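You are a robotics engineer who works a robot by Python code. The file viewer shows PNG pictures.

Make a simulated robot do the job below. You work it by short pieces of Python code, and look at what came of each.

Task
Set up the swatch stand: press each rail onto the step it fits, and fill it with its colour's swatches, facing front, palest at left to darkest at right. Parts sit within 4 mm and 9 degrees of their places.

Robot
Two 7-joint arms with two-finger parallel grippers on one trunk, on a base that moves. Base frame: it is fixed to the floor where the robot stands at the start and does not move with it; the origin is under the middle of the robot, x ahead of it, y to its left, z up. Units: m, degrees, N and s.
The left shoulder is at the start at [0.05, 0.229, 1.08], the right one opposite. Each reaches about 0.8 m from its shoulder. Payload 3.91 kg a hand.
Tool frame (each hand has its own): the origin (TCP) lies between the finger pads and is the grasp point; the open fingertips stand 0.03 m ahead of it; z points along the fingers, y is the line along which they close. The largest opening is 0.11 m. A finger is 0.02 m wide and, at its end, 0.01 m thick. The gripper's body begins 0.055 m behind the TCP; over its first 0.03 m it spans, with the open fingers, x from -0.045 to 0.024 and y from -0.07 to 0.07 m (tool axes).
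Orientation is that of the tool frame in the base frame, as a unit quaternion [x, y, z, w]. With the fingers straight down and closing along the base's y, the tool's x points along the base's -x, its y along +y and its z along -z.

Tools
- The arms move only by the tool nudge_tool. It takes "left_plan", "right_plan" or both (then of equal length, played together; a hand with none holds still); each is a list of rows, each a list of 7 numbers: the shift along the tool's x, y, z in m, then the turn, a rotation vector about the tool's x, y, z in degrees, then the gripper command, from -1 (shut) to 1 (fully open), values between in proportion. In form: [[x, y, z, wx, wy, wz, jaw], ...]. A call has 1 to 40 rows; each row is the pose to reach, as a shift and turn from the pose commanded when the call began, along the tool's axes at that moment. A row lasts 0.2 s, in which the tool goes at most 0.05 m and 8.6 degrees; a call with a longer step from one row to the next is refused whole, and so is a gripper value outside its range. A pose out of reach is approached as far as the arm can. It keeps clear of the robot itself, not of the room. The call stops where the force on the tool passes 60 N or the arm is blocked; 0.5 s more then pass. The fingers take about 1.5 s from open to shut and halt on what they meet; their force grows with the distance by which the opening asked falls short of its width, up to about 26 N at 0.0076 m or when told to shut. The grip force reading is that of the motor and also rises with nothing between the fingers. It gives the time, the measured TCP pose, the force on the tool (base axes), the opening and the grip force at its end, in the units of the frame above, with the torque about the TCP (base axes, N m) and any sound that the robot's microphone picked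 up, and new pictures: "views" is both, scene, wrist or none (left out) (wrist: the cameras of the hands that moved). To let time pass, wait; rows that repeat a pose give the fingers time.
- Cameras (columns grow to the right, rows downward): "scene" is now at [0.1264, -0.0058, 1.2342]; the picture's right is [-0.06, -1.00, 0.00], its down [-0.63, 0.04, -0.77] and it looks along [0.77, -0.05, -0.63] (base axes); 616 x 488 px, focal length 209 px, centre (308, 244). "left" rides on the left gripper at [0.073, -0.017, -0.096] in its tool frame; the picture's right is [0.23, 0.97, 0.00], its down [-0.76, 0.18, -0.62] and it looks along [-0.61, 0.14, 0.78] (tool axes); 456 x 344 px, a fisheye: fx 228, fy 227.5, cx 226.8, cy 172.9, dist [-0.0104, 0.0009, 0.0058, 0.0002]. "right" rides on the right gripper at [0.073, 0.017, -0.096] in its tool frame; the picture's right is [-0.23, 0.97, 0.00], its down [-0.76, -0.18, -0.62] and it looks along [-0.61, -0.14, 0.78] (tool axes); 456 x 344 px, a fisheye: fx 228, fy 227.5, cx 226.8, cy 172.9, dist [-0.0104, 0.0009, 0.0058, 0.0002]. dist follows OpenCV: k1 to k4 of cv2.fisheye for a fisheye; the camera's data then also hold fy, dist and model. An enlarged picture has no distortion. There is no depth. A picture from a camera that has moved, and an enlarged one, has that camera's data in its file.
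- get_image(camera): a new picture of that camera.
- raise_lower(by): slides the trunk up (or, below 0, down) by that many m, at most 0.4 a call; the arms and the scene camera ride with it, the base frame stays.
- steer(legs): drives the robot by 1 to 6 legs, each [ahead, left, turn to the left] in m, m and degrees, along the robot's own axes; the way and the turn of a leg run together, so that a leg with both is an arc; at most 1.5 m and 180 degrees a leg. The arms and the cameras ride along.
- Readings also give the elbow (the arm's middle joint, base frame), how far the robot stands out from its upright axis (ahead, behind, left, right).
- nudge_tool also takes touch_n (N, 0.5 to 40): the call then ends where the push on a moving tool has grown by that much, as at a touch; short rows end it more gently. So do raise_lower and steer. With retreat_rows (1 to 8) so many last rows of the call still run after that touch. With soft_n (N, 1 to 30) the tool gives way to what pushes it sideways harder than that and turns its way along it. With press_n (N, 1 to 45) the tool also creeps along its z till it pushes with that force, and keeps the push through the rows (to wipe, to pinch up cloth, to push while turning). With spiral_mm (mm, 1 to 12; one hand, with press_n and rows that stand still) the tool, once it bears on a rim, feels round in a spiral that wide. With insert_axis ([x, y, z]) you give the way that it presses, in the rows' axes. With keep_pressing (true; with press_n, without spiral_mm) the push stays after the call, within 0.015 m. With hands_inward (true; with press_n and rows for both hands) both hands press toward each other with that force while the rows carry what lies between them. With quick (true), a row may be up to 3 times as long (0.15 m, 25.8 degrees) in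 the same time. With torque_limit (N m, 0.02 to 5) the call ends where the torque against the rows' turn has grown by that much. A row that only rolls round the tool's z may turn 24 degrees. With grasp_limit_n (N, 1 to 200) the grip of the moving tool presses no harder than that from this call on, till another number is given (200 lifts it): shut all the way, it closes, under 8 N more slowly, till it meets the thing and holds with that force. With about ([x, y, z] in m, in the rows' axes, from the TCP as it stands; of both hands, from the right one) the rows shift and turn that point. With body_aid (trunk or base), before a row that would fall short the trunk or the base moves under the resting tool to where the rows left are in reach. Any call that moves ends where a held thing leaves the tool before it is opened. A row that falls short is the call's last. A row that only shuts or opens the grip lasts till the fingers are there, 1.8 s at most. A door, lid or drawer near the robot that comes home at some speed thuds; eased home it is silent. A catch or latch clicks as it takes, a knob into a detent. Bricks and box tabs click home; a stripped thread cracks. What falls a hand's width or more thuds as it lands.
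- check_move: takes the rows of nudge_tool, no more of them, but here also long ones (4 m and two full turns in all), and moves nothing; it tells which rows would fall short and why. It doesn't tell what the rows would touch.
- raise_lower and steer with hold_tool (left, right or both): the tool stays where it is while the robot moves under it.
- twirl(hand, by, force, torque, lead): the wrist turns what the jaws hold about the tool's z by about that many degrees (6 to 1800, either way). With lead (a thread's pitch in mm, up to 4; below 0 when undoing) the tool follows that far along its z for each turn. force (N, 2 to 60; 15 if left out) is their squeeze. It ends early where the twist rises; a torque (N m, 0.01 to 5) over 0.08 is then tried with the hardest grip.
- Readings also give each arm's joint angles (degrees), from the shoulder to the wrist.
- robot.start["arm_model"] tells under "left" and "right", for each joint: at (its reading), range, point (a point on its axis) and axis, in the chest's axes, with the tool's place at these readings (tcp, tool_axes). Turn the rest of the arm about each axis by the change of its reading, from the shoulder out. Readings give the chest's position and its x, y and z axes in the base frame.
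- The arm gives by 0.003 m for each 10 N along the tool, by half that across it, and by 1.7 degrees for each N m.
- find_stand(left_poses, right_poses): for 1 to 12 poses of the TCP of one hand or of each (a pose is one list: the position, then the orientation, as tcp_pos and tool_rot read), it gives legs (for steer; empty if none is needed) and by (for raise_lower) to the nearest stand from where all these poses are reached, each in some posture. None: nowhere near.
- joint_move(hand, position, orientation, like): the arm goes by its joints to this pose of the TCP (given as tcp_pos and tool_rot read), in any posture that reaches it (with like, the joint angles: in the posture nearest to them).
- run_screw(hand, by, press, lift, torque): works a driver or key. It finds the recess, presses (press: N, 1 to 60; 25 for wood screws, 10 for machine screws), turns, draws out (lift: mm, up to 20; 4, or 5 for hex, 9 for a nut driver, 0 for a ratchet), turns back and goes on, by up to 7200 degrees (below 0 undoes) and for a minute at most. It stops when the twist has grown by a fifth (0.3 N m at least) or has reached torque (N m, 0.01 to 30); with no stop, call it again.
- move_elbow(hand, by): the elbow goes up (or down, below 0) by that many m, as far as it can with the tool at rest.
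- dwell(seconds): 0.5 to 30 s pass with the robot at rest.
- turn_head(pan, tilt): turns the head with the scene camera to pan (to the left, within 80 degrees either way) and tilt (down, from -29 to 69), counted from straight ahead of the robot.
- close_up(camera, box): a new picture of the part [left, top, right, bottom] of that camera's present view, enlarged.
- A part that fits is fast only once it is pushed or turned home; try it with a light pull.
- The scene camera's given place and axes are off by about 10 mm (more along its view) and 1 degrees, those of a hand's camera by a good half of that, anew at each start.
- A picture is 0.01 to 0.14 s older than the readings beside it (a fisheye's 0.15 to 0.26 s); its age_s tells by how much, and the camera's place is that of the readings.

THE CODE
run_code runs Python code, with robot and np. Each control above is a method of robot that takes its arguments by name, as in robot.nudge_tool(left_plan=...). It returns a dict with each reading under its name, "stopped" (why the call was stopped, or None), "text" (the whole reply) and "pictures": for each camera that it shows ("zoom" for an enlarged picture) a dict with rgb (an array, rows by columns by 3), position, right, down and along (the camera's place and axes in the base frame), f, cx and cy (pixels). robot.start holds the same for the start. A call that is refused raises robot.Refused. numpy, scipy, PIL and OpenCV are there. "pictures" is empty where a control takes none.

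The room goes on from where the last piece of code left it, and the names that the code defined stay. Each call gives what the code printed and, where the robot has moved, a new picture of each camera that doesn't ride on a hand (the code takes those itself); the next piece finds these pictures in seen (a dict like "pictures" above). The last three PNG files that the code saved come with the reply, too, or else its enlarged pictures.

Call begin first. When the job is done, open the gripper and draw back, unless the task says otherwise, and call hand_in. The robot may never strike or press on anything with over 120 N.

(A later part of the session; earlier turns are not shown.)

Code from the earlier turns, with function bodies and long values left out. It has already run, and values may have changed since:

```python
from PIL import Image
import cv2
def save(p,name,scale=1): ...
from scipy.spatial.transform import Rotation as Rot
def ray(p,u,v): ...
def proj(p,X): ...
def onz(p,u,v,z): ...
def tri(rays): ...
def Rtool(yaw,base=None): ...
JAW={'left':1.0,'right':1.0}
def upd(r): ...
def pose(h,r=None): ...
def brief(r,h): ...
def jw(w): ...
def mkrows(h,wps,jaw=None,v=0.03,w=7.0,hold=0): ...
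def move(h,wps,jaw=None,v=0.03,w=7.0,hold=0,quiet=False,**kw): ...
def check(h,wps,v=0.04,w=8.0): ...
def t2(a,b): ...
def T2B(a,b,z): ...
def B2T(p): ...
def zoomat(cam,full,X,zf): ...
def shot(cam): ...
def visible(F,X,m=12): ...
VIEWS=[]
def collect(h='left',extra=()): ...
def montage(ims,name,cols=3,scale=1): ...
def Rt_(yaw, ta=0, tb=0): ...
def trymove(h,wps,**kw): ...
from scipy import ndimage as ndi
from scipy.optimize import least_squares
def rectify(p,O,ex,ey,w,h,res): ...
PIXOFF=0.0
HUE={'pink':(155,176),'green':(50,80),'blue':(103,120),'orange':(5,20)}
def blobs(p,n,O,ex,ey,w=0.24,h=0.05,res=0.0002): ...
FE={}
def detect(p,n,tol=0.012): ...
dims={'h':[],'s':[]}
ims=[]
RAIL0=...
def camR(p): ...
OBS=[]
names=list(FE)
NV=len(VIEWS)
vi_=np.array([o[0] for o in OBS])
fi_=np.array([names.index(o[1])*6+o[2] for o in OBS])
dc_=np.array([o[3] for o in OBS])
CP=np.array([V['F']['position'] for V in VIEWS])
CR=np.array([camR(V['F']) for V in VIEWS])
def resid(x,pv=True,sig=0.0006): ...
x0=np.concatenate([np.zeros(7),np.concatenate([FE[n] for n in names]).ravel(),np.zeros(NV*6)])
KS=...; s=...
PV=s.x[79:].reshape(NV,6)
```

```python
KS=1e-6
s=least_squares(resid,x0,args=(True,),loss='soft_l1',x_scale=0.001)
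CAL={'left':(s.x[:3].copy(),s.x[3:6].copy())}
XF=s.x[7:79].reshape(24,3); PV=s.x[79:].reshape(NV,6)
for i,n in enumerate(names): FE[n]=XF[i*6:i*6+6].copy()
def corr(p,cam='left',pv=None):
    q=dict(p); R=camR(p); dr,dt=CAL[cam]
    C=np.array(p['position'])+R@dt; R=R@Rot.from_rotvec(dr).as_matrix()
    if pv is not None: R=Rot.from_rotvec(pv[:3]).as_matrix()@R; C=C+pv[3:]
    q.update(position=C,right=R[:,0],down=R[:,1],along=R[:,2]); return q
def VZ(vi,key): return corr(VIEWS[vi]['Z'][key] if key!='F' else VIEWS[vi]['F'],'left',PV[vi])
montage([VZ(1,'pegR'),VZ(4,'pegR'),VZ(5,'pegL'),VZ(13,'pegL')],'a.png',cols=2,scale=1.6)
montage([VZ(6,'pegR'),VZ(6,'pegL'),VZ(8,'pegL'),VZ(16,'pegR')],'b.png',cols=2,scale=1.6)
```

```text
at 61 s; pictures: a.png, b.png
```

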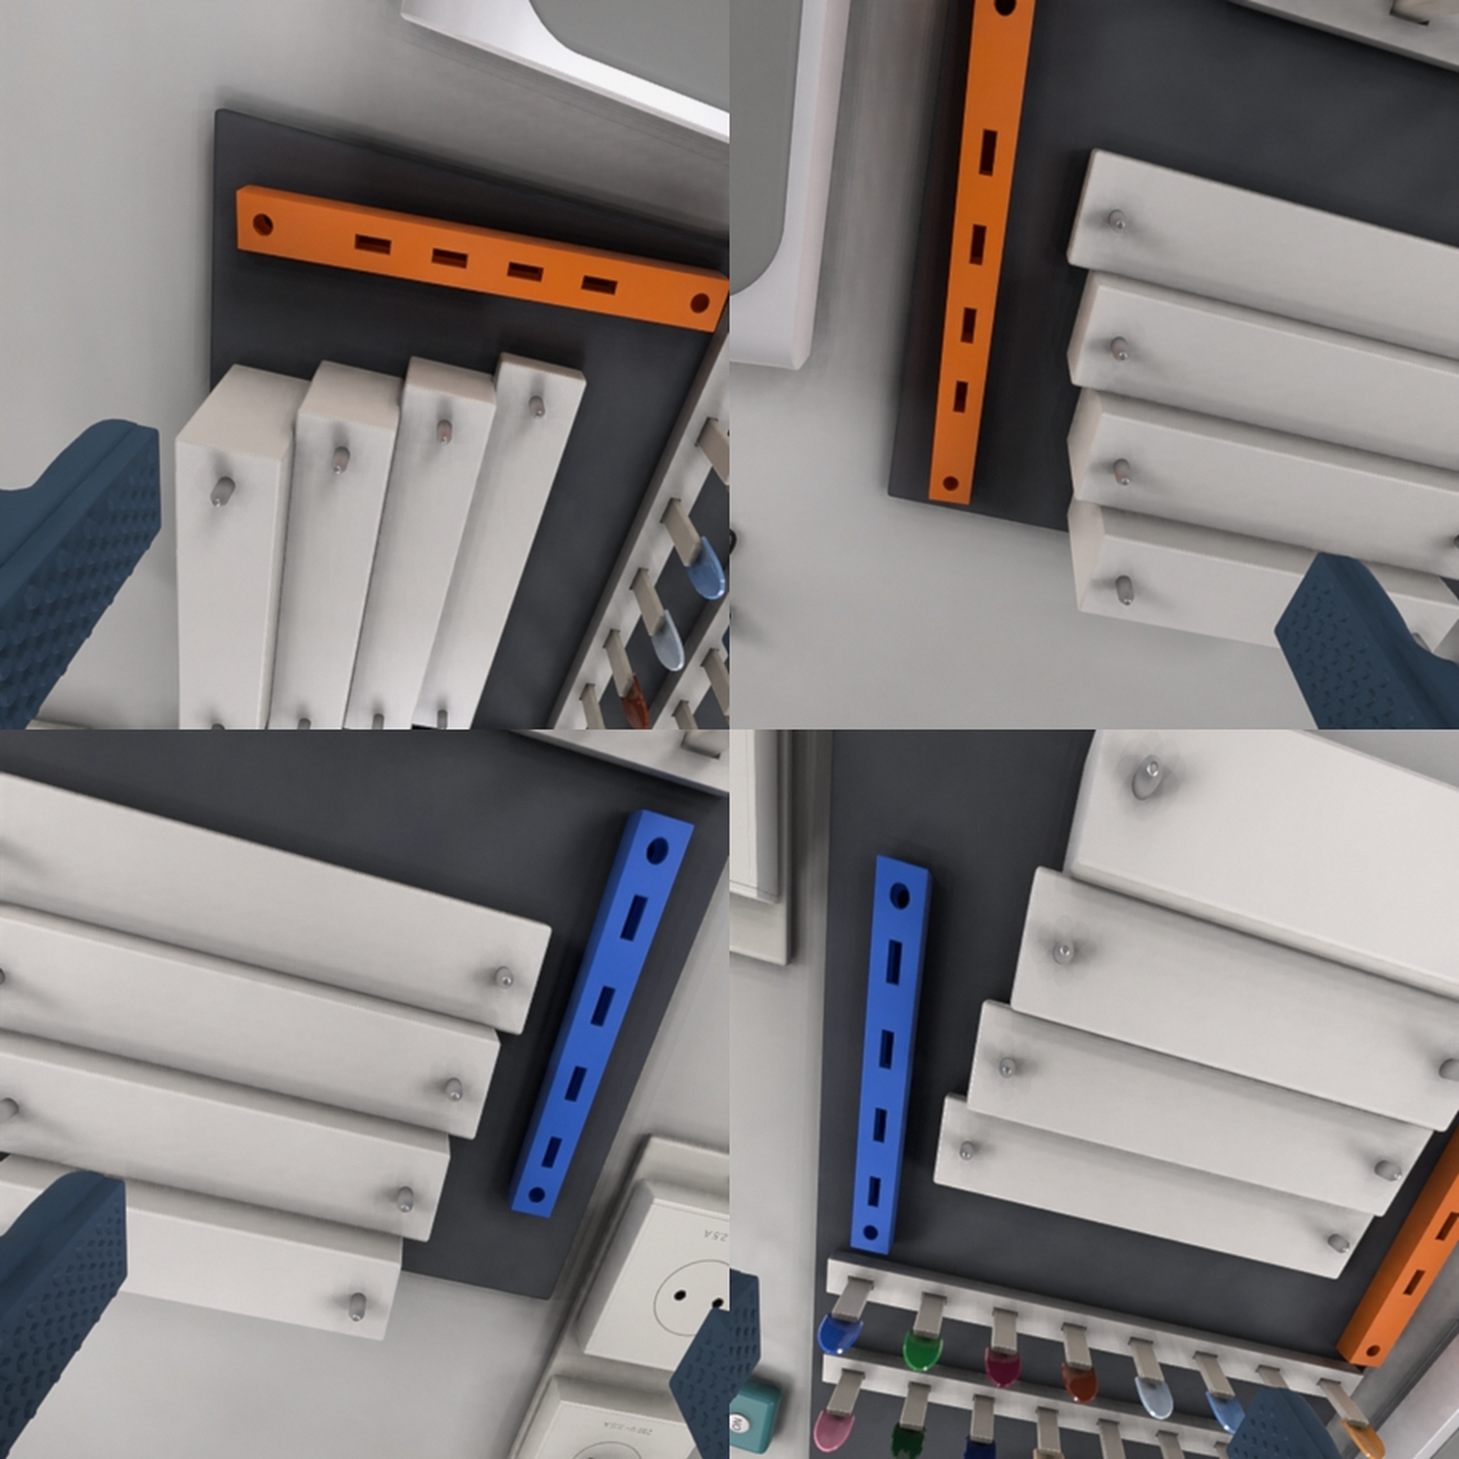

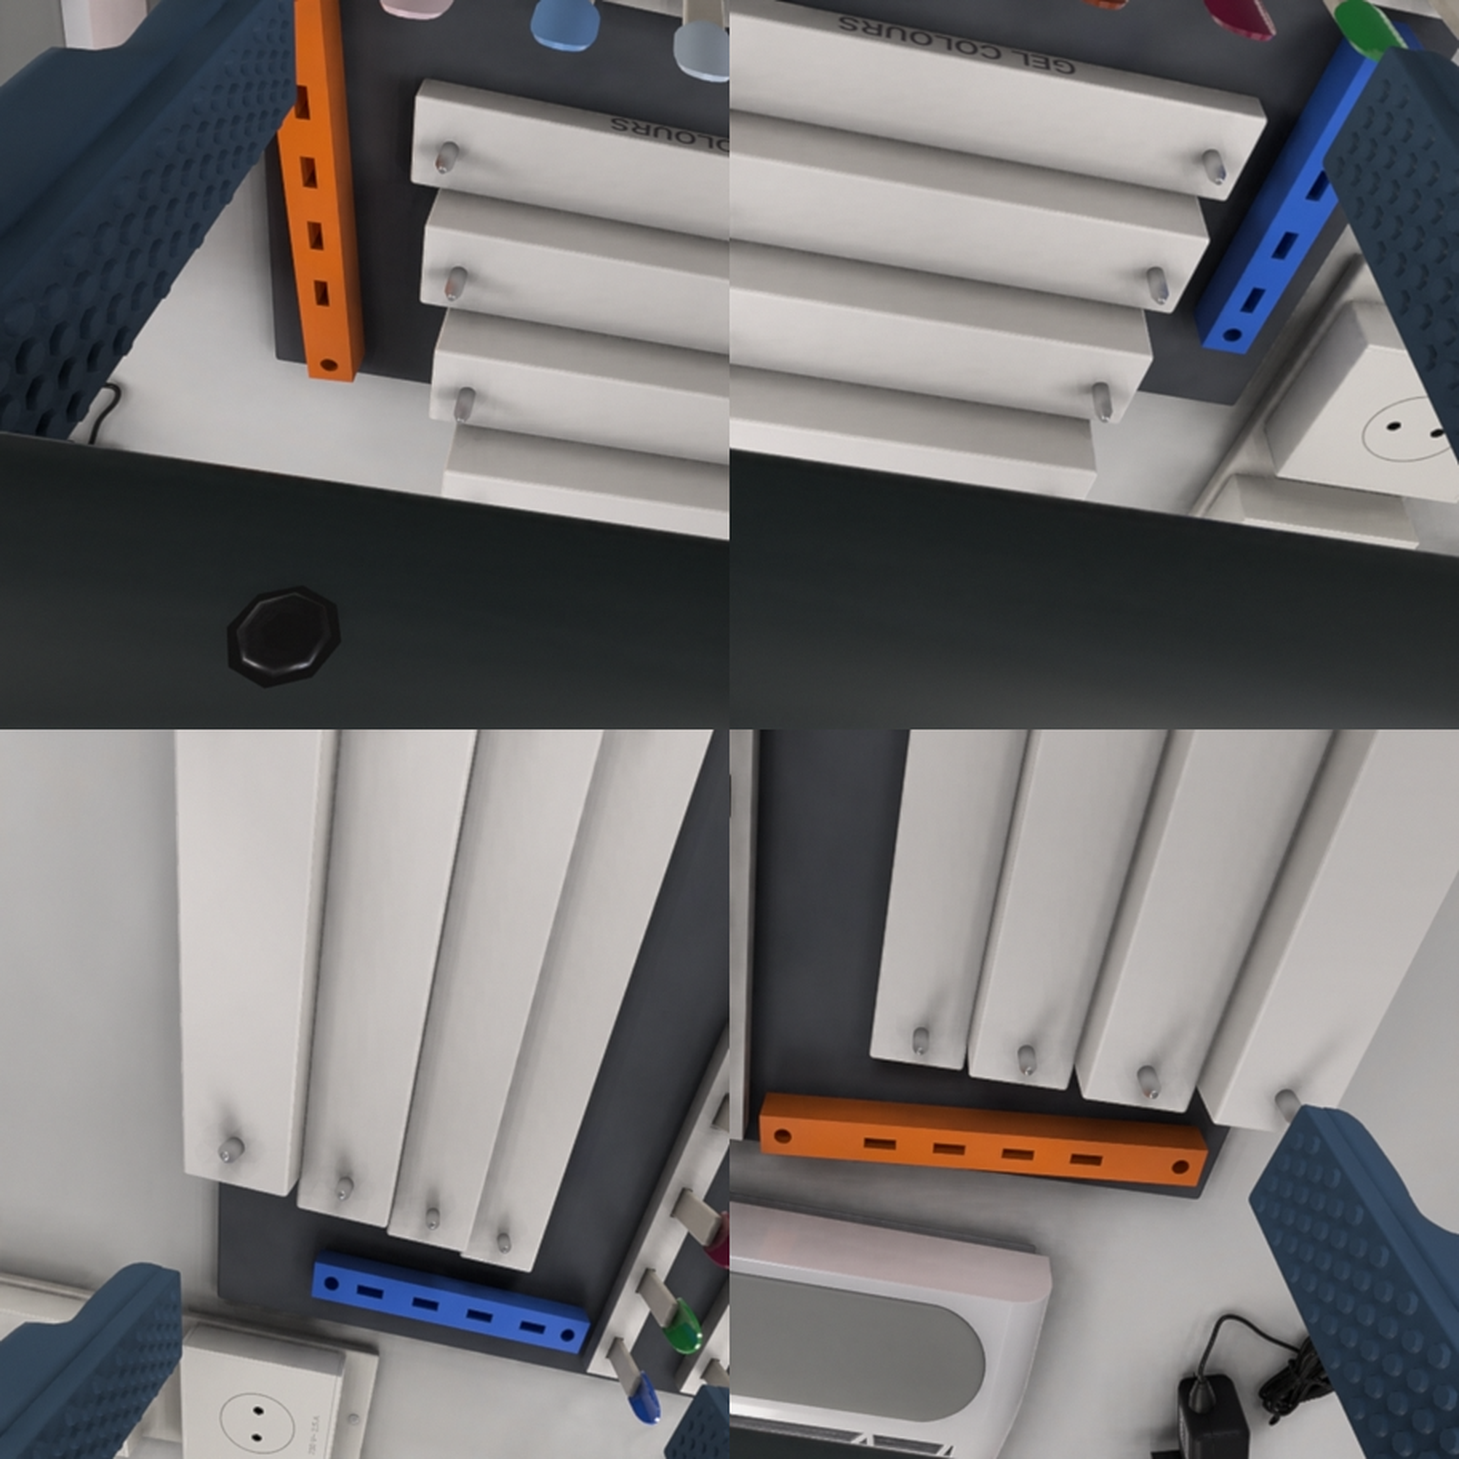

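```python
def mr(vi,key,u,v,sc=1.6): return ray(VZ(vi,key),(u%(456*sc))/sc-0.3,(v%(456*sc))/sc-0.3)
PK={'R1':[(1,'pegR',539,413),(4,'pegR',1120,223),(13,'pegL',1345,1246),(6,'pegR',443,169),(16,'pegR',921,1050)],
'R2':[(1,'pegR',445,439),(4,'pegR',1122,355),(13,'pegL',1396,1173),(6,'pegR',452,297),(16,'pegR',1028,1071)],
'R3':[(1,'pegR',339,469),(4,'pegR',1124,480),(6,'pegR',461,418),(16,'pegR',1154,1095)],
'R4':[(1,'pegR',216,502),(4,'pegR',1128,600)],
'L1':[(5,'pegL',507,979),(13,'pegL',968,1154),(6,'pegL',1222,180),(8,'pegL',504,1248)],
'L2':[(5,'pegL',457,1096),(13,'pegL',1009,1069),(6,'pegL',1163,300),(8,'pegL',432,1225)],
'L3':[(5,'pegL',407,1207),(13,'pegL',1066,952),(6,'pegL',1108,418),(8,'pegL',343,1196)],
'L4':[(5,'pegL',359,1316),(13,'pegL',1153,768),(8,'pegL',226,1156)],
's1FL':[(5,'pegL',551,927),(13,'pegL',934,1182),(6,'pegL',1267,122),(8,'pegL',531,1272)],
's1BL':[(5,'pegL',521,1034),(13,'pegL',946,1095),(6,'pegL',1225,200),(8,'pegL',461,1256)],
's1FR':[(1,'pegR',586,378),(4,'pegR',1094,149),(13,'pegL',1338,1278),(16,'pegR',870,1057)],
's2FL':[(5,'pegL',500,1041),(13,'pegL',967,1110),(6,'pegL',1209,240)],
's2BL':[(5,'pegL',474,1139),(13,'pegL',984,1000),(6,'pegL',1172,313),(8,'pegL',388,1234)],
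's3FL':[(5,'pegL',448,1152),(13,'pegL',1011,1007),(6,'pegL',1152,357),(8,'pegL',386,1227)],
's3BL':[(5,'pegL',430,1242),(13,'pegL',1039,866),(8,'pegL',298,1207)],
's4FL':[(5,'pegL',400,1261),(13,'pegL',1075,860),(6,'pegL',1096,470),(8,'pegL',286,1196)],
's4BL':[(5,'pegL',385,1340),(8,'pegL',185,1172)],
'matBR':[(1,'pegR',217,109),(4,'pegR',888,494),(6,'pegR',276,357),(16,'pegR',1199,1197)],
'matBL':[(5,'pegL',550,1299),(6,'pegL',1233,404),(8,'pegL',218,1297)]}
PT={}
for k,l in PK.items():
    X,e=tri([mr(*o) for o in l]); PT[k]=X; print(k,B2T(X),np.round(np.array(e)*1e3,2))
for i in '1234':
    d=B2T(PT['L'+i]-PT['R'+i]); print(i,np.linalg.norm(d),np.degrees(np.arctan2(-d[0],d[1])),B2T((PT['L'+i]+PT['R'+i])/2))
```

```text
R1 [ 0.8051 -0.2612  0.7853] [0.48 0.54 0.82 0.36 0.14]
R2 [ 0.841  -0.2512  0.8078] [0.42 0.13 0.76 0.36 0.45]
R3 [ 0.8768 -0.2413  0.8303] [0.35 0.21 0.46 0.59]
R4 [ 0.9137 -0.2301  0.851 ] [0.34 0.34]
L1 [ 0.8049 -0.0789  0.786 ] [0.6  0.93 1.11 0.67]
L2 [ 0.841  -0.0888  0.8083] [0.5  1.   0.49 0.1 ]
L3 [ 0.8764 -0.0987  0.831 ] [0.29 0.9  0.57 0.07]
L4 [ 0.9131 -0.1087  0.8516] [0.62 0.76 0.16]
s1FL [ 0.7872 -0.0666  0.7736] [0.45 0.42 0.24 0.16]
s1BL [ 0.8226 -0.0661  0.7722] [0.22 0.44 0.18 0.35]
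s1FR [ 0.7872 -0.2749  0.7712] [0.29 0.48 0.42 0.18]
s2FL [ 0.8228 -0.0767  0.7952] [0.31 0.18 0.22]
s2BL [ 0.8586 -0.0761  0.7946] [0.14 0.42 0.14 0.33]
s3FL [ 0.8592 -0.0866  0.8162] [0.99 0.52 0.3  0.34]
s3BL [ 0.8946 -0.0861  0.817 ] [0.78 0.74 0.31]
s4FL [ 0.8956 -0.0964  0.8371] [0.83 0.4  0.34 0.48]
s4BL [ 0.9311 -0.0955  0.8363] [0.24 0.24]
matBR [ 0.941  -0.33    0.7564] [0.27 0.05 0.49 0.44]
matBL [ 0.9408 -0.0097  0.7569] [0.43 0.33 0.16]
1 0.18236928980291728 0.06701125319270908 [ 0.805  -0.17    0.7856]
2 0.16244417338882325 -0.0010618765345839034 [ 0.841 -0.17   0.808]
3 0.14257061823456374 0.15574407752776995 [ 0.8766 -0.17    0.8307]
4 0.12142032851831884 0.2584380938195325 [ 0.9134 -0.1694  0.8513]
at 61 s; pictures: none, as the robot has not moved
```

```python
# nominal camera in tool frame
ts=[];Rs=[]
for V in VIEWS:
    p,R=V['pose']; ts.append(R.inv().apply(np.array(V['F']['position'])-p)); Rs.append((R.inv()*Rot.from_matrix(camR(V['F']))).as_quat())
print(np.mean(ts,0),np.std(ts,0)); MNT={'left':(np.mean(ts,0),Rot.from_quat(Rs).mean())}
print(MNT['left'][1].as_matrix().T,[round(float(np.degrees((MNT['left'][1].inv()*Rot.from_quat(q)).magnitude())),2) for q in Rs])
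r=move('left',[(T2B(0.70,-0.22,0.98),Rtool(194)),(T2B(0.60,-0.26,0.93),Rtool(194))],jaw=-1,hold=3)
r=move('left',[(T2B(0.572,-0.27,0.83),Rtool(194))],hold=3)
SF=shot('scene'); p,R=pose('left')
Z=zoomat('scene',SF,p+[0,0,0.0],6); save(Z,'a.png',2)
F=shot('left'); Z2=zoomat('left',F,p+[0,0,-0.015],4); save(Z2,'b.png',2)
```

```text
[ 0.0727 -0.0171 -0.096 ] [0.0007 0.001  0.001 ]
[[ 0.227   0.9739  0.0003]
 [-0.7617  0.1777 -0.623 ]
 [-0.6068  0.1413  0.7822]] [0.07, 0.03, 0.09, 0.07, 0.12, 0.09, 0.12, 0.1, 0.13, 0.11, 0.18, 0.08, 0.08, 0.15, 0.15, 0.2, 0.16]
left t 65.5 stop None p [ 0.6437 -0.1068  0.9292] q [ 0.993  0.122  0.001 -0.001] F [-0.9, 0.3, -0.5] T [-0.03, 0.0, 0.0] open 0.0 grip 18.0 J [102.7, 33.8, -112.7, 117.2, -87.5, 71.6, 113.0]
left t 67.0 stop None p [ 0.6208 -0.1223  0.8282] q [ 0.993  0.122  0.001 -0.001] F [0.1, -0.2, 0.4] T [-0.03, -0.03, 0.0] open 0.0 grip 18.3 J [91.4, 26.4, -119.4, 113.1, -100.9, 63.3, 121.0]
at 67 s; pictures: scene, a.png, b.png
```

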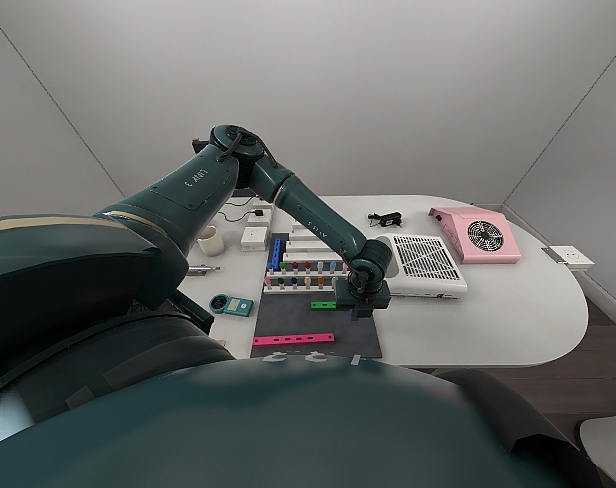

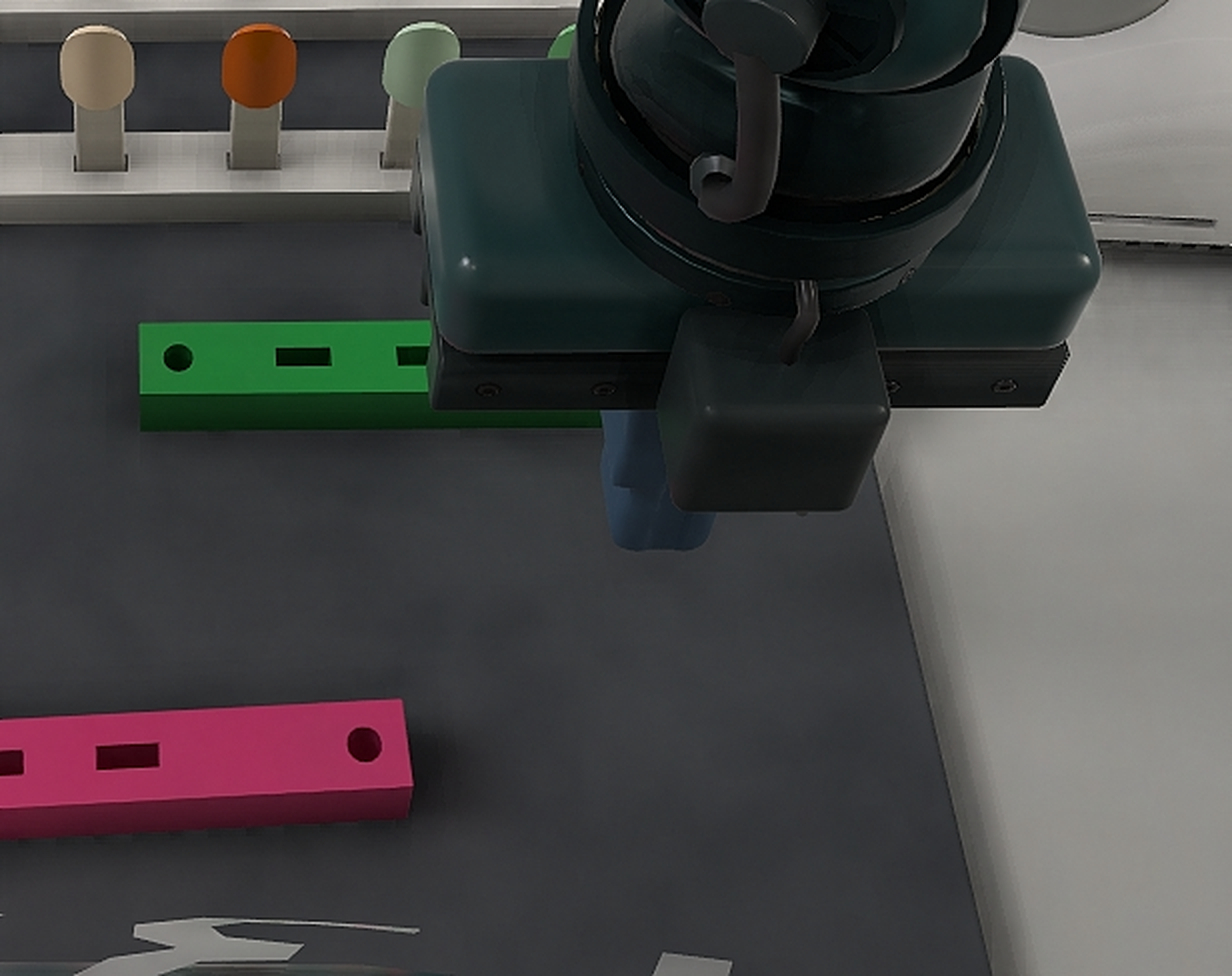

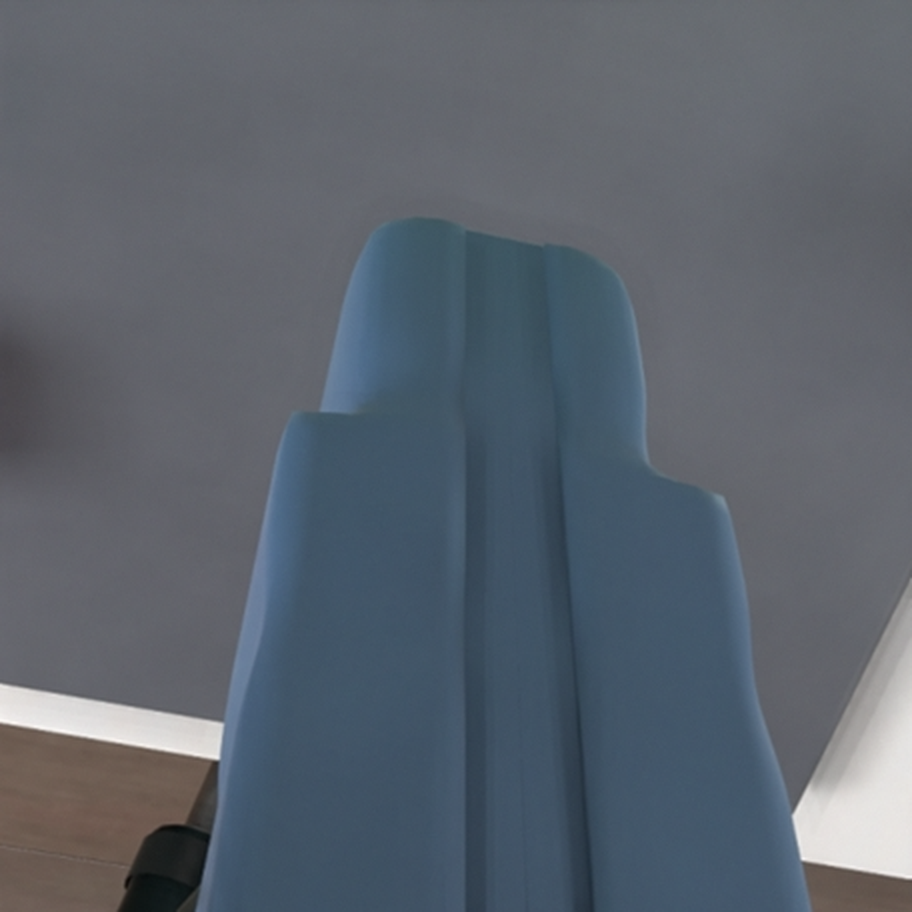

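```python
def tcp_from_cam(F,h='left'):
    t,Rm=MNT[h]; R=Rot.from_matrix(camR(F))*Rm.inv(); return np.array(F['position'])-R.apply(t),R
def toolpic(p,h='left'):
    # picture with calibrated pose expressed in the tool frame
    t,Rm=MNT[h]; M=Rm.as_matrix(); q=dict(p); q.update(position=t,right=M[:,0],down=M[:,1],along=M[:,2]); return corr(q,h)
def grid(im,w,h,res,step=0.005,x0=0,y0=0):
    im=im.copy()
    for k in range(-200,200):
        x=(k*step-x0+w/2)/res; y=(k*step-y0+h/2)/res
        col=(255,0,0) if k==0 else ((255,255,0) if k%2==0 else (150,150,0))
        if 0<=x<im.shape[1]: im[::3,int(x)]=col
        if 0<=y<im.shape[0]: im[int(y),::3]=col
    return im
im,_=rectify(toolpic(Z2),np.array([0.01,0,0.01]),np.array([0,1.,0]),np.array([0,0,1.]),0.06,0.07,0.0001)
save(grid(im,0.06,0.07,0.0001,y0=0.01),'a.png')
print('cmd',T2B(0.572,-0.27,0.83)); print(pose('left')[0],tcp_from_cam(F)[0])
for i in range(3):
    r=upd(robot.dwell(seconds=0.5)); print(pose('left')[0],r['left_tool_rot'],tcp_from_cam(shot('left'))[0],r['left_force'],r['chest position'])
r=move('left',[(T2B(0.572,-0.27,0.797),Rtool(194))],hold=1)
r=move('left',[(T2B(0.572,-0.27,0.782),Rtool(194))],v=0.001,touch_n=2.5); print(r['text'])
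r=upd(robot.dwell(seconds=0.5)); brief(r,'left'); print(tcp_from_cam(shot('left'))[0])
```

```text
cmd [ 0.6203 -0.1236  0.83  ]
[ 0.6208 -0.1223  0.8282] [ 0.6221 -0.1211  0.8283]
[ 0.6209 -0.1223  0.8285] [0.993, 0.122, 0.001, -0.001] [ 0.6221 -0.1211  0.8286] [-1.0, -0.7, -0.3] [0.2523, -0.0921, 1.1603]
[ 0.621  -0.1222  0.8285] [0.993, 0.122, 0.001, -0.001] [ 0.6222 -0.121   0.8286] [-0.5, -0.2, 0.3] [0.2523, -0.0921, 1.1603]
[ 0.6209 -0.1222  0.8285] [0.993, 0.122, 0.001, -0.001] [ 0.6222 -0.121   0.8285] [0.1, 0.8, 0.3] [0.2523, -0.0921, 1.1603]
left t 69.3 stop None p [ 0.622  -0.1233  0.798 ] q [ 0.993  0.122  0.001 -0.002] F [-0.7, 0.4, 0.7] T [0.02, -0.03, 0.0] open 0.0 grip 18.2 J [86.8, 24.5, -121.4, 108.8, -104.8, 60.5, 121.2]
left t 72.3 stop stopped in row 13 (left hand): the force on the tool changed by as much as was asked; the commanded pose now lies on the row's line, as far along as the tool got p [ 0.6203 -0.1241  0.789 ] q [ 0.993  0.122 -0.003 -0.001] F [0.2, 0.3, -0.1] T [0.01, -0.03, 0.0] open 0.0 grip 18.0 J [85.5, 24.3, -121.5, 107.9, -105.5, 59.8, 121.0]
time_s: 72.3
left_tcp_pos: [0.6203, -0.1241, 0.789]
left_tool_rot: [0.993, 0.122, -0.003, -0.001]
left_force: [0.2, 0.3, -0.1]
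left_wrist_torque: [0.01, -0.03, 0.0]
left_opening: 0.0
left_grip_force: 18.0
left_joint angles: [85.5, 24.3, -121.5, 107.9, -105.5, 59.8, 121.0]
left_elbow: [0.6773, 0.1279, 1.1331]
right_tcp_pos: [0.5378, -0.3955, 1.2076]
right_tool_rot: [0.158, 0.988, 0.0, 0.001]
right_force: [1.0, 0.1, 0.9]
right_wrist_torque: [0.02, -0.02, 0.02]
right_opening: 0.11
right_grip_force: 0.0
right_joint angles: [114.6, 47.4, -75.5, 107.7, -61.9, 114.4, -111.3]
right_elbow: [0.354, -0.591, 1.265]
left joints allow a turn about the tool's z of: [290.0, -60.0]
trunk travel left (down, up): [-0.387, 0.116]
robot x, y, heading: [0.2512, -0.0926, -18.1]
stands out: [0.438, 0.295, 0.408, 0.511]
chest position: [0.2507, -0.0915, 1.1664]
chest axes: [[0.9508, -0.3099, 0.0001], [0.3099, 0.9508, 0.0], [-0.0001, 0.0, 1.0]]
head pan, tilt: [32.1, 45.0]
stops so far: 1
stopped in row 13 (left hand): the force on the tool changed by as much as was asked; the commanded pose now lies on the row's line, as far along as the tool got
left t 72.8 stop None p [ 0.6204 -0.1241  0.789 ] q [ 0.992  0.123 -0.003 -0.001] F [0.5, 0.1, 0.1] T [-0.03, -0.03, -0.01] open 0.0 grip 18.2 J [85.5, 24.3, -121.5, 107.9, -105.5, 59.8, 120.9]
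[ 0.6188 -0.1233  0.7874]
at 73 s; pictures: scene, a.png
```

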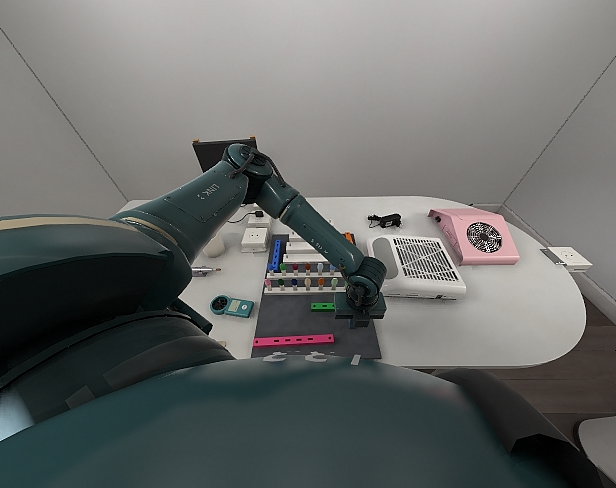

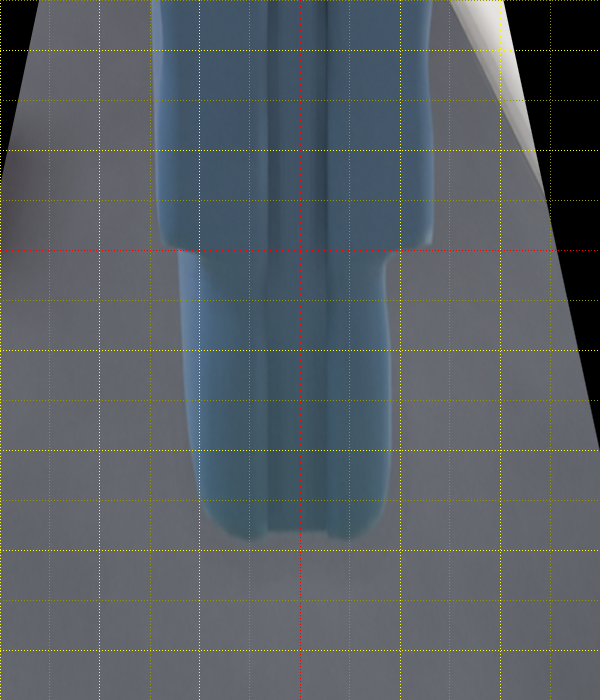

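```python
EST={}
def reading_pose(h,F=None):
    F=F or shot(h); p1,R1=pose(h); p2,R2=tcp_from_cam(F,h)
    return (p1+p2)/2, Rot.from_quat([R1.as_quat(),R2.as_quat()]).mean()
def worldpic(p,h,P=None):
    pp,R=P or EST[h]; q=toolpic(p,h)
    q.update(position=pp+R.apply(q['position']),right=R.apply(q['right']),down=R.apply(q['down']),along=R.apply(q['along'])); return q
def mkrows(h,wps,jaw=None,v=0.03,w=7.0,hold=0):
    p0,R0=EST.get(h) or pose(h); rows=[]; pa,Ra=p0,R0
    j=JAW[h] if jaw is None else jaw
    for wp in wps:
        pb=np.array(wp[0],float) if wp[0] is not None else pa; Rb=wp[1] if wp[1] is not None else Ra
        vv=wp[2] if len(wp)>2 else v
        rv=(Ra.inv()*Rb).as_rotvec()
        n=max(1,int(np.ceil(np.linalg.norm(pb-pa)/vv-1e-9)),int(np.ceil(np.degrees(np.linalg.norm(rv))/w)))
        for i in range(1,n+1):
            s=i/n; p=pa+(pb-pa)*s; R=Ra*Rot.from_rotvec(rv*s)
            rows.append([*map(float,R0.inv().apply(p-p0)),*map(float,(R0.inv()*R).as_rotvec(degrees=True)),j])
        pa,Ra=pb,Rb
    rows+= [rows[-1]]*hold
    mkrows.last=(pa,Ra)
    return rows
def ypr(R,yaw0=None):
    z=B2T(R.apply([0,0,1])); x=R.apply([-1,0,0]); return np.array([np.degrees(np.arctan2(x[1],x[0]))%360,np.degrees(np.arcsin(z[0])),np.degrees(np.arcsin(z[1]))])
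def brief(r,h):
    p,R=pose(h,r)
    print(h,'t',r['time_s'],'| read',B2T(p),np.round(ypr(R),2),'F',np.round(B2T(np.array(r[h+'_force'])),1),'T',np.round(B2T(np.array(r[h+'_wrist_torque'])),2),'open',r[h+'_opening'],'grip',r[h+'_grip_force'],'| stop:',r['stopped'])
    for l in r['text'].split('\n'):
        if any(k in l.lower() for k in ('sound','heard','click','thud','slid','short','left the')): print('   >>',l)
def move(h,wps,jaw=None,v=0.03,w=7.0,hold=0,quiet=False,**kw):
    rows=mkrows(h,wps,jaw,v,w,hold); tgt=mkrows.last
    assert len(rows)<=40,len(rows)
    r=upd(robot.nudge_tool(**{h+'_plan':rows},**kw))
    if jaw is not None: JAW[h]=jaw
    p,R=pose(h)
    if r['stopped'] or np.linalg.norm(p-tgt[0])>0.005 or 'press_n' in kw: EST[h]=(p,R); 
    else: EST[h]=tgt
    if not quiet or r['stopped'] or np.linalg.norm(p-tgt[0])>0.005: brief(r,h)
    return r
def jaws(h,w,n=2,**kw): return move(h,[(None,None)],jaw=jw(w),hold=n-1,**kw)
HELD=set()
def observe(h,rails,F,P,size=0.11,tol=0.006):
    obs=[]; Fw=worldpic(F,h,P); pics=[]
    for n in rails:
        f=FE[n]
        for X in (f[0]*0.76+f[5]*0.24,f[0]*0.24+f[5]*0.76):
            if not visible(Fw,X,m=0): continue
            d=np.linalg.norm(X-Fw['position']); Z=zoomat(h,Fw,X,np.clip(344/(228*size/d),1.3,6)); Zw=worldpic(Z,h,P); pics.append(Z)
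            res,im=detect(Zw,n,tol)
            for j,c,dim in res:
                dd=c-Zw['position']; obs.append((n,j,P[1].inv().apply(dd/np.linalg.norm(dd))))
    return obs,pics
def camc(h): return toolpic({'position':0,'right':0},h)['position']
def solve_pose(h,obs,P,pts=None,st=0.0012,sr=0.003):
    c=camc(h); X=np.array([FE[n][j] for n,j,d in obs]); D=np.array([d for n,j,d in obs])
    def f(x):
        R=Rot.from_rotvec(x[:3])*P[1]; p=P[0]+x[3:]; d=R.inv().apply(X-p)-c; d/=np.linalg.norm(d,axis=1)[:,None]
        return np.r_[((d-D)/0.0005).ravel(),x[:3]/sr,x[3:]/st]
    s=least_squares(f,np.zeros(6),x_scale=0.001,loss='soft_l1'); x=s.x
    cov=np.linalg.inv(s.jac.T@s.jac); e=f(x)[:-6].reshape(-1,3)*0.5
    return (P[0]+x[3:],Rot.from_rotvec(x[:3])*P[1]),np.sqrt((e**2).sum(1).mean()),np.sqrt(np.diag(cov))
def locate(h,rails=None,quiet=False):
    F=shot(h); P=reading_pose(h,F); rails=rails or [n for n in FE if n not in HELD]
    obs,pics=observe(h,rails,F,P); locate.F=F; locate.pics=pics
    old=EST.get(h)
    if len(obs)<3: print('locate: few features',len(obs)); return None
    Q,rms,sd=solve_pose(h,obs,P); EST[h]=Q
    if not quiet: print('loc',B2T(Q[0]),np.round(ypr(Q[1]),2),'n',len(obs),'rms',round(rms,2),'sd mm',np.round(sd[3:]*1e3,2),'vs read',np.round(B2T(Q[0]-P[0])*1e3,1),'vs est',np.round(B2T(Q[0]-old[0])*1e3,1) if old else '')
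    return Q
EST['left']=reading_pose('left')
move('left',[(T2B(0.572,-0.27,0.93),Rtool(194))],jaw=jw(0.026))
move('left',[(T2B(0.70,-0.15,0.96),Rtool(104)),(T2B(0.82,-0.04,0.93),Rtool(14))],hold=1)
locate('left'); save(locate.F,'a.png',2)
```

```text
left t 74.3 | read [ 0.5737 -0.2694  0.9312] [194.14   0.29  -0.5 ] F [ 0.2  0.3 -0.4] T [0.   0.02 0.  ] open 0.0262 grip 0.0 | stop: None
left t 79.8 | read [ 0.821  -0.0386  0.9294] [13.78  0.28 -0.5 ] F [ 0.1 -0.5 -0.6] T [-0.01  0.   -0.01] open 0.0262 grip 0.0 | stop: None
loc [ 0.8195 -0.04    0.9299] [14.79 -0.26 -0.49] n 17 rms 0.14 sd mm [0.26 0.21 0.29] vs read [-1.4 -1.3  0.5] vs est [-0.5 -0.  -0.1]
at 80 s; pictures: scene, a.png
```

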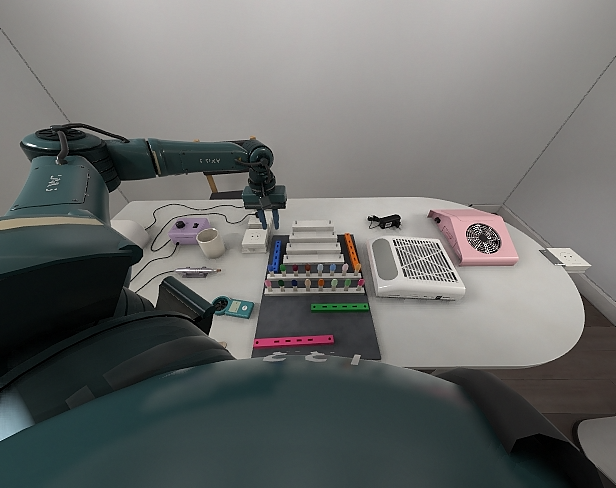

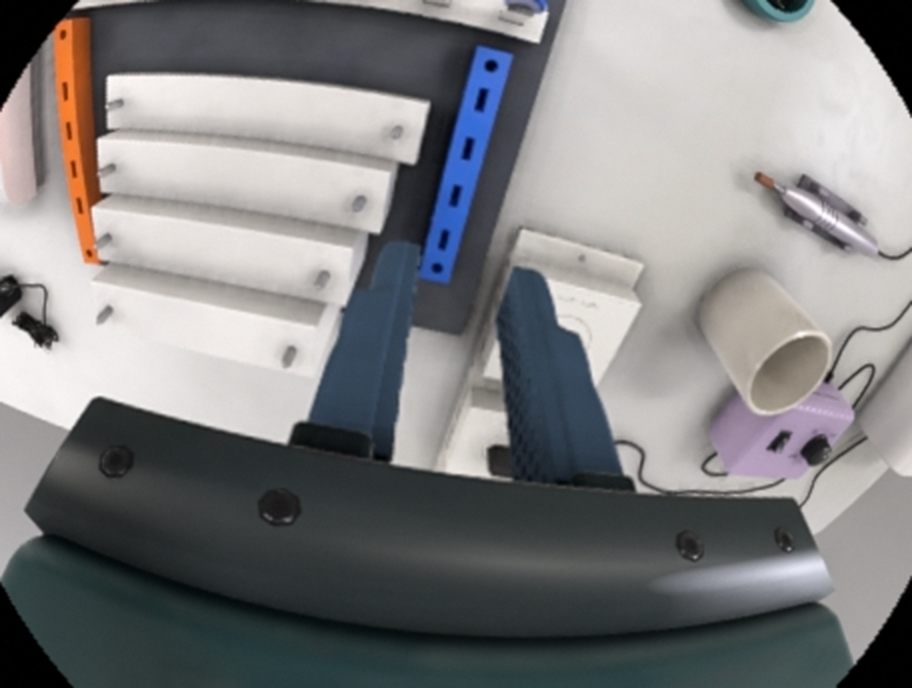

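```python
for i in range(2):
    r=upd(robot.dwell(seconds=0.5)); brief(r,'left'); locate('left'); print(ypr(tcp_from_cam(locate.F)[1]),B2T(tcp_from_cam(locate.F)[0]),locate.F['age_s'])
```

```text
left t 80.3 | read [ 0.8209 -0.0389  0.9296] [13.9   0.28 -0.5 ] F [-0.   0.3 -1.3] T [-0.04  0.04  0.03] open 0.0262 grip 0.1 | stop: None
loc [ 0.8208 -0.0389  0.93  ] [13.95  0.26 -0.44] n 17 rms 0.19 sd mm [0.22 0.2  0.28] vs read [0.2 0.2 0.3] vs est [1.3 1.1 0.1]
[13.8775  0.1965 -0.4532] [ 0.8202 -0.0393  0.9297] 0.207
left t 80.8 | read [ 0.8208 -0.039   0.9296] [13.9   0.28 -0.5 ] F [-0.1 -0.8 -0.1] T [-0.   -0.01 -0.01] open 0.0262 grip 0.1 | stop: None
loc [ 0.8207 -0.0391  0.9301] [13.97  0.26 -0.45] n 17 rms 0.16 sd mm [0.23 0.2  0.28] vs read [0.2 0.2 0.4] vs est [-0.  -0.2  0.1]
[13.888   0.1986 -0.4577] [ 0.8202 -0.0395  0.9298] 0.186
at 81 s; pictures: scene, 273_zoom.png, 274_zoom.png, 275_zoom.png
```

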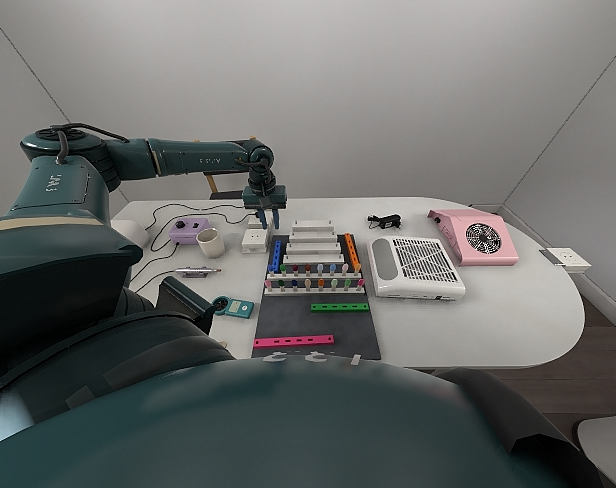

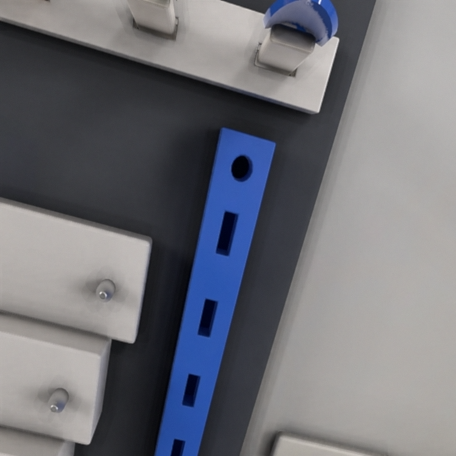

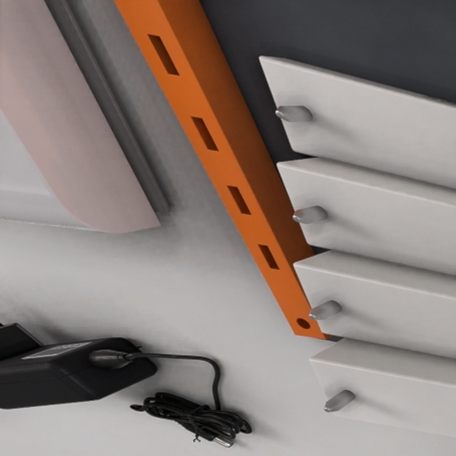

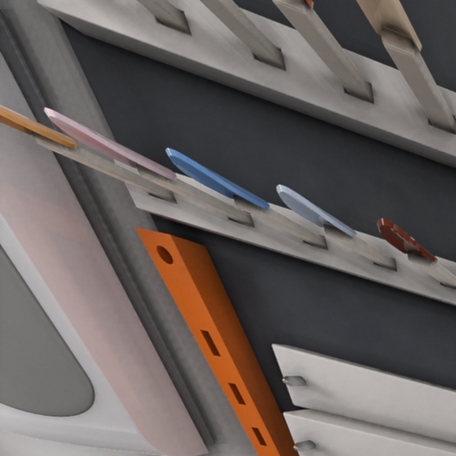

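```python
def settle(t=0.5): return upd(robot.dwell(seconds=t))
def blank(): Image.new('RGB',(8,8)).save('z.png')
VIEWS=[]
def collect(h='left'):
    settle(); F=shot(h); V={'F':F,'pose':reading_pose(h,F),'Z':{},'h':h,'read':pose(h)}
    Fw=worldpic(F,h,V['pose']); tg={}
    for n,f in FE.items():
        tg[n+'0']=f[0]*0.78+f[5]*0.22; tg[n+'1']=f[0]*0.22+f[5]*0.78
    tg['pegL']=T2B(0.86,-0.10,0.82); tg['pegR']=T2B(0.86,-0.24,0.82)
    for i,b in enumerate((-0.07,-0.17,-0.27)): tg['rack%d'%i]=T2B(0.70,b,0.79)
    for n,X in tg.items():
        if visible(Fw,X):
            d=np.linalg.norm(X-Fw['position']); size=0.10 if n[:3] not in('peg','rac') else 0.12
            V['Z'][n]=zoomat(h,Fw,X,np.clip(344/(228*size/d),1.5,6))
    VIEWS.append(V); return V
PL=[(0.84,-0.10,0.97,14,0,0),(0.84,-0.27,0.97,14,0,0),(0.76,-0.18,0.97,14,20,0),(0.68,-0.20,0.95,14,0,0),(0.68,-0.10,0.95,14,0,0),(0.72,-0.26,0.96,60,0,0),(0.66,-0.26,0.95,104,0,0),(0.70,-0.14,0.95,104,0,0),(0.84,-0.27,0.97,104,0,0),(0.86,-0.14,0.96,104,0,0)]
for a,b,z,yaw,ta,tb in PL:
    if trymove('left',[(T2B(a,b,z),Rt_(yaw,ta,tb))],jaw=1,hold=2,quiet=True): collect()
print(len(VIEWS)); blank()
```

```text
10
at 101 s; pictures: scene, z.png
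```

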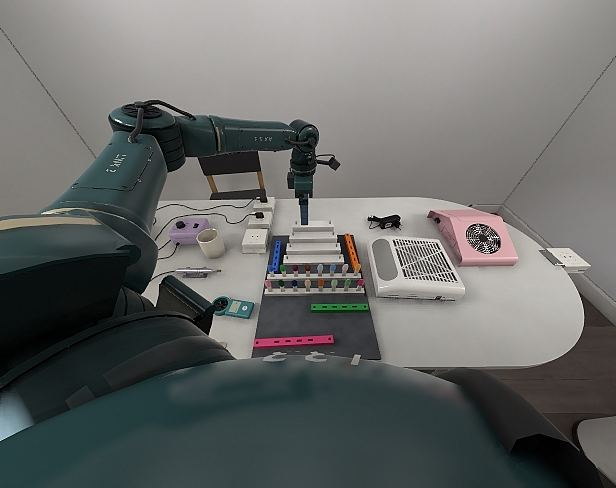

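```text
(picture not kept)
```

```python
PL=[(0.82,-0.18,0.98,104,0,25),(0.80,-0.22,0.98,104,0,-22),(0.76,-0.22,0.97,104,20,0),(0.74,-0.22,0.97,104,-15,0),(0.78,-0.26,0.97,150,0,0),(0.82,-0.27,0.97,194,0,0),(0.80,-0.10,0.97,194,0,0),(0.65,-0.20,0.95,194,0,0),(0.80,-0.14,0.97,240,0,0),(0.82,-0.20,0.97,280,0,0),(0.70,-0.16,0.95,270,0,0)]
for a,b,z,yaw,ta,tb in PL:
    if trymove('left',[(T2B(a,b,z),Rt_(yaw,ta,tb))],jaw=1,hold=2,quiet=True): collect()
print(len(VIEWS)); blank()
def calibrate(h,VS,fixmap=False):
    global OBS
    OBS=[]
    for vi,V in enumerate(VS):
        for key,Z in V['Z'].items():
            n=key[:-1]
            if n not in FE: continue
            Zw=worldpic(Z,h,V['pose']); res,im=detect(Zw,n,0.006 if not fixmap else 0.012)
            for j,c,dim in res:
                d=c-Zw['position']; OBS.append((vi,n,j,camR(Zw).T@d/np.linalg.norm(d)))
    NV=len(VS); names=list(FE); X0=np.concatenate([FE[n] for n in names])
    vi_=np.array([o[0] for o in OBS]); fi_=np.array([names.index(o[1])*6+o[2] for o in OBS]); dc_=np.array([o[3] for o in OBS])
    TP=np.array([V['pose'][0] for V in VS]); TR=np.array([V['pose'][1].as_matrix() for V in VS]); t,Rm=MNT[h]; Rm=Rm.as_matrix()
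    def f(x):
        dr,dt=x[:3],x[3:6]; X=X0+x[6:78].reshape(24,3); PV=x[78:].reshape(NV,6)
        Rt=Rot.from_rotvec(PV[:,:3]).as_matrix()@TR; R=Rt@Rm@Rot.from_rotvec(dr).as_matrix(); C=TP+PV[:,3:]+Rt@(t+Rm@dt)
        d=np.einsum('nji,nj->ni',R[vi_],X[fi_]-C[vi_]); d/=np.linalg.norm(d,axis=1)[:,None]
        sc=[(np.linalg.norm(X[i*6]-X[i*6+5])-L)/0.0001 for i,L in enumerate([LEN[n] for n in names])]
        return np.concatenate([((d-dc_)/0.0003).ravel(),(PV[:,:3]/0.001).ravel(),(PV[:,3:]/0.0005).ravel(),dr/0.02,dt/0.01,x[6:78]/(1e-5 if fixmap else 0.02),sc])
    s=least_squares(f,np.zeros(78+NV*6),loss='soft_l1',x_scale=0.001); x=s.x
    e=f(x)[:len(OBS)*3].reshape(-1,3)*0.3; PV=x[78:].reshape(NV,6); sd=np.sqrt(np.diag(np.linalg.inv(s.jac.T@s.jac)))
    print('n',len(OBS),'rms',np.sqrt((e**2).sum(1).mean()),'dr',np.degrees(x[:3]),'dt',x[3:6]*1e3,'sd',np.degrees(sd[:3]),sd[3:6]*1e3,'pv std',np.degrees(PV[:,:3].std(0)),PV[:,3:].std(0)*1e3)
    CAL[h]=(x[:3].copy(),x[3:6].copy())
    if not fixmap:
        for i,n in enumerate(names): FE[n]=(X0+x[6:78].reshape(24,3))[i*6:i*6+6]
    for V,pv in zip(VS,PV): V['P']=(V['pose'][0]+pv[3:],Rot.from_rotvec(pv[:3])*V['pose'][1])
LEN={'pink':0.182,'green':0.142,'blue':0.122,'orange':0.162}
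calibrate('left',VIEWS)
for n in FE: print(n,B2T(FE[n][0]),B2T(FE[n][5]),np.linalg.norm(FE[n][0]-FE[n][5]))
print(np.array([B2T(V['read'][0]-V['P'][0]) for V in VIEWS]).std(0),np.array([B2T(tcp_from_cam(V['F'])[0]-V['P'][0]) for V in VIEWS]).std(0))
```

```text
21
n 417 rms 0.16082063049391113 dr [ 0.5941 -0.5636 -0.1734] dt [-0.4303 -0.3038 10.5305] sd [0.0193 0.0461 0.0548] [0.1857 0.4933 0.5764] pv std [0.0331 0.0429 0.0365] [0.3105 0.2859 0.43  ]
pink [ 0.5239 -0.0239  0.776 ] [ 0.5322 -0.2057  0.776 ] 0.18200409145281396
green [ 0.62   -0.169   0.7762] [ 0.6202 -0.311   0.7763] 0.1419889555989231
blue [ 0.8806 -0.0399  0.776 ] [ 0.7585 -0.0401  0.776 ] 0.12203998147462332
orange [ 0.9179 -0.3012  0.7761] [ 0.7563 -0.3122  0.7761] 0.16199831722472033
[0.0006 0.0004 0.0006] [0.0006 0.0005 0.0006]
at 126 s; pictures: scene, z.png
```

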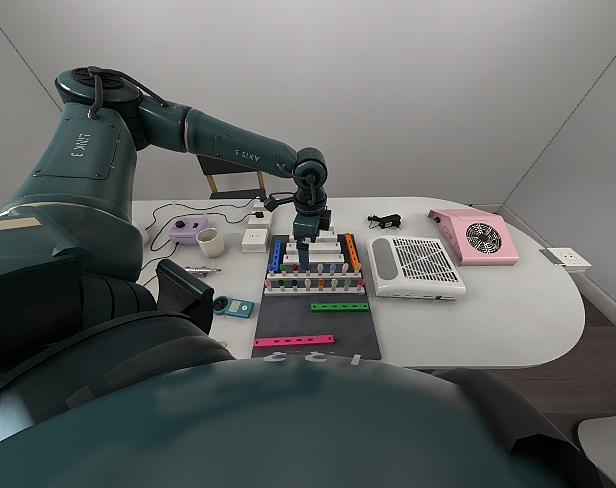

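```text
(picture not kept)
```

```python
def VZ(vi,key): V=VIEWS[vi]; return worldpic(V['Z'][key] if key!='F' else V['F'],V['h'],V['P'])
SB=-0.1702; SA=[0.8047+0.036*k for k in range(4)]; SZ=[0.771+0.022*k for k in range(4)]; SL=[0.182,0.162,0.142,0.122]; PEGH=0.014
def draw(p,lines,sc=2,col=(255,0,0)):
    im=cv2.resize(p['rgb'],None,fx=sc,fy=sc,interpolation=cv2.INTER_CUBIC)
    for L in lines:
        uv=(np.atleast_2d(proj(p,np.array(L)))+0.5)*sc-0.5
        if np.abs(uv).max()>1e4: continue
        cv2.polylines(im,[np.round(uv*16).astype(np.int32)],False,col,1,cv2.LINE_AA,4)
    return im
def circ(a,b,z,r): return [T2B(a+r*np.cos(t),b+r*np.sin(t),z) for t in np.linspace(0,2*np.pi,25)]
def standlines():
    L=[]
    for k in range(4):
        hl=SL[k]/2+0.013
        L.append([T2B(SA[k]+i*0.018,SB+j*hl,SZ[k]) for i,j in [(-1,-1),(-1,1),(1,1),(1,-1),(-1,-1)]])
        for j in(-1,1):
            b=SB+j*SL[k]/2; L+= [circ(SA[k],b,SZ[k],0.003),circ(SA[k],b,SZ[k]+PEGH,0.001)]
    return L
print([(i,list(k for k in V['Z'] if k[0:3] in('peg','rac'))) for i,V in enumerate(VIEWS)])
montage([draw(VZ(*a),standlines(),1.6) for a in [(0,'pegL'),(8,'pegR'),(9,'pegL'),(15,'pegR')]],'a.png',cols=2)
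```

```text
[(0, ['pegL', 'pegR']), (1, ['pegL', 'pegR', 'rack0']), (2, ['pegL', 'pegR', 'rack0']), (3, ['pegL', 'pegR', 'rack0', 'rack1', 'rack2']), (4, ['pegL', 'pegR', 'rack0', 'rack1', 'rack2']), (5, ['pegL', 'pegR', 'rack0', 'rack1', 'rack2']), (6, ['pegL', 'pegR', 'rack0', 'rack1', 'rack2']), (7, ['pegL', 'rack0', 'rack1']), (8, ['pegL', 'pegR', 'rack0', 'rack1', 'rack2']), (9, ['pegL', 'rack0', 'rack1', 'rack2']), (10, ['pegL', 'rack0', 'rack1']), (11, ['pegL', 'pegR', 'rack1', 'rack2']), (12, ['pegL', 'pegR', 'rack0', 'rack1', 'rack2']), (13, ['pegL', 'pegR', 'rack0', 'rack1', 'rack2']), (14, ['pegL', 'pegR', 'rack0', 'rack1', 'rack2']), (15, ['pegL', 'pegR', 'rack0', 'rack1', 'rack2']), (16, ['pegL', 'pegR', 'rack0', 'rack1', 'rack2']), (17, ['rack0', 'rack1', 'rack2']), (18, ['pegL', 'pegR', 'rack0', 'rack1', 'rack2']), (19, ['pegR', 'rack1', 'rack2']), (20, ['pegL', 'pegR', 'rack1', 'rack2'])]
at 126 s; pictures: a.png
```

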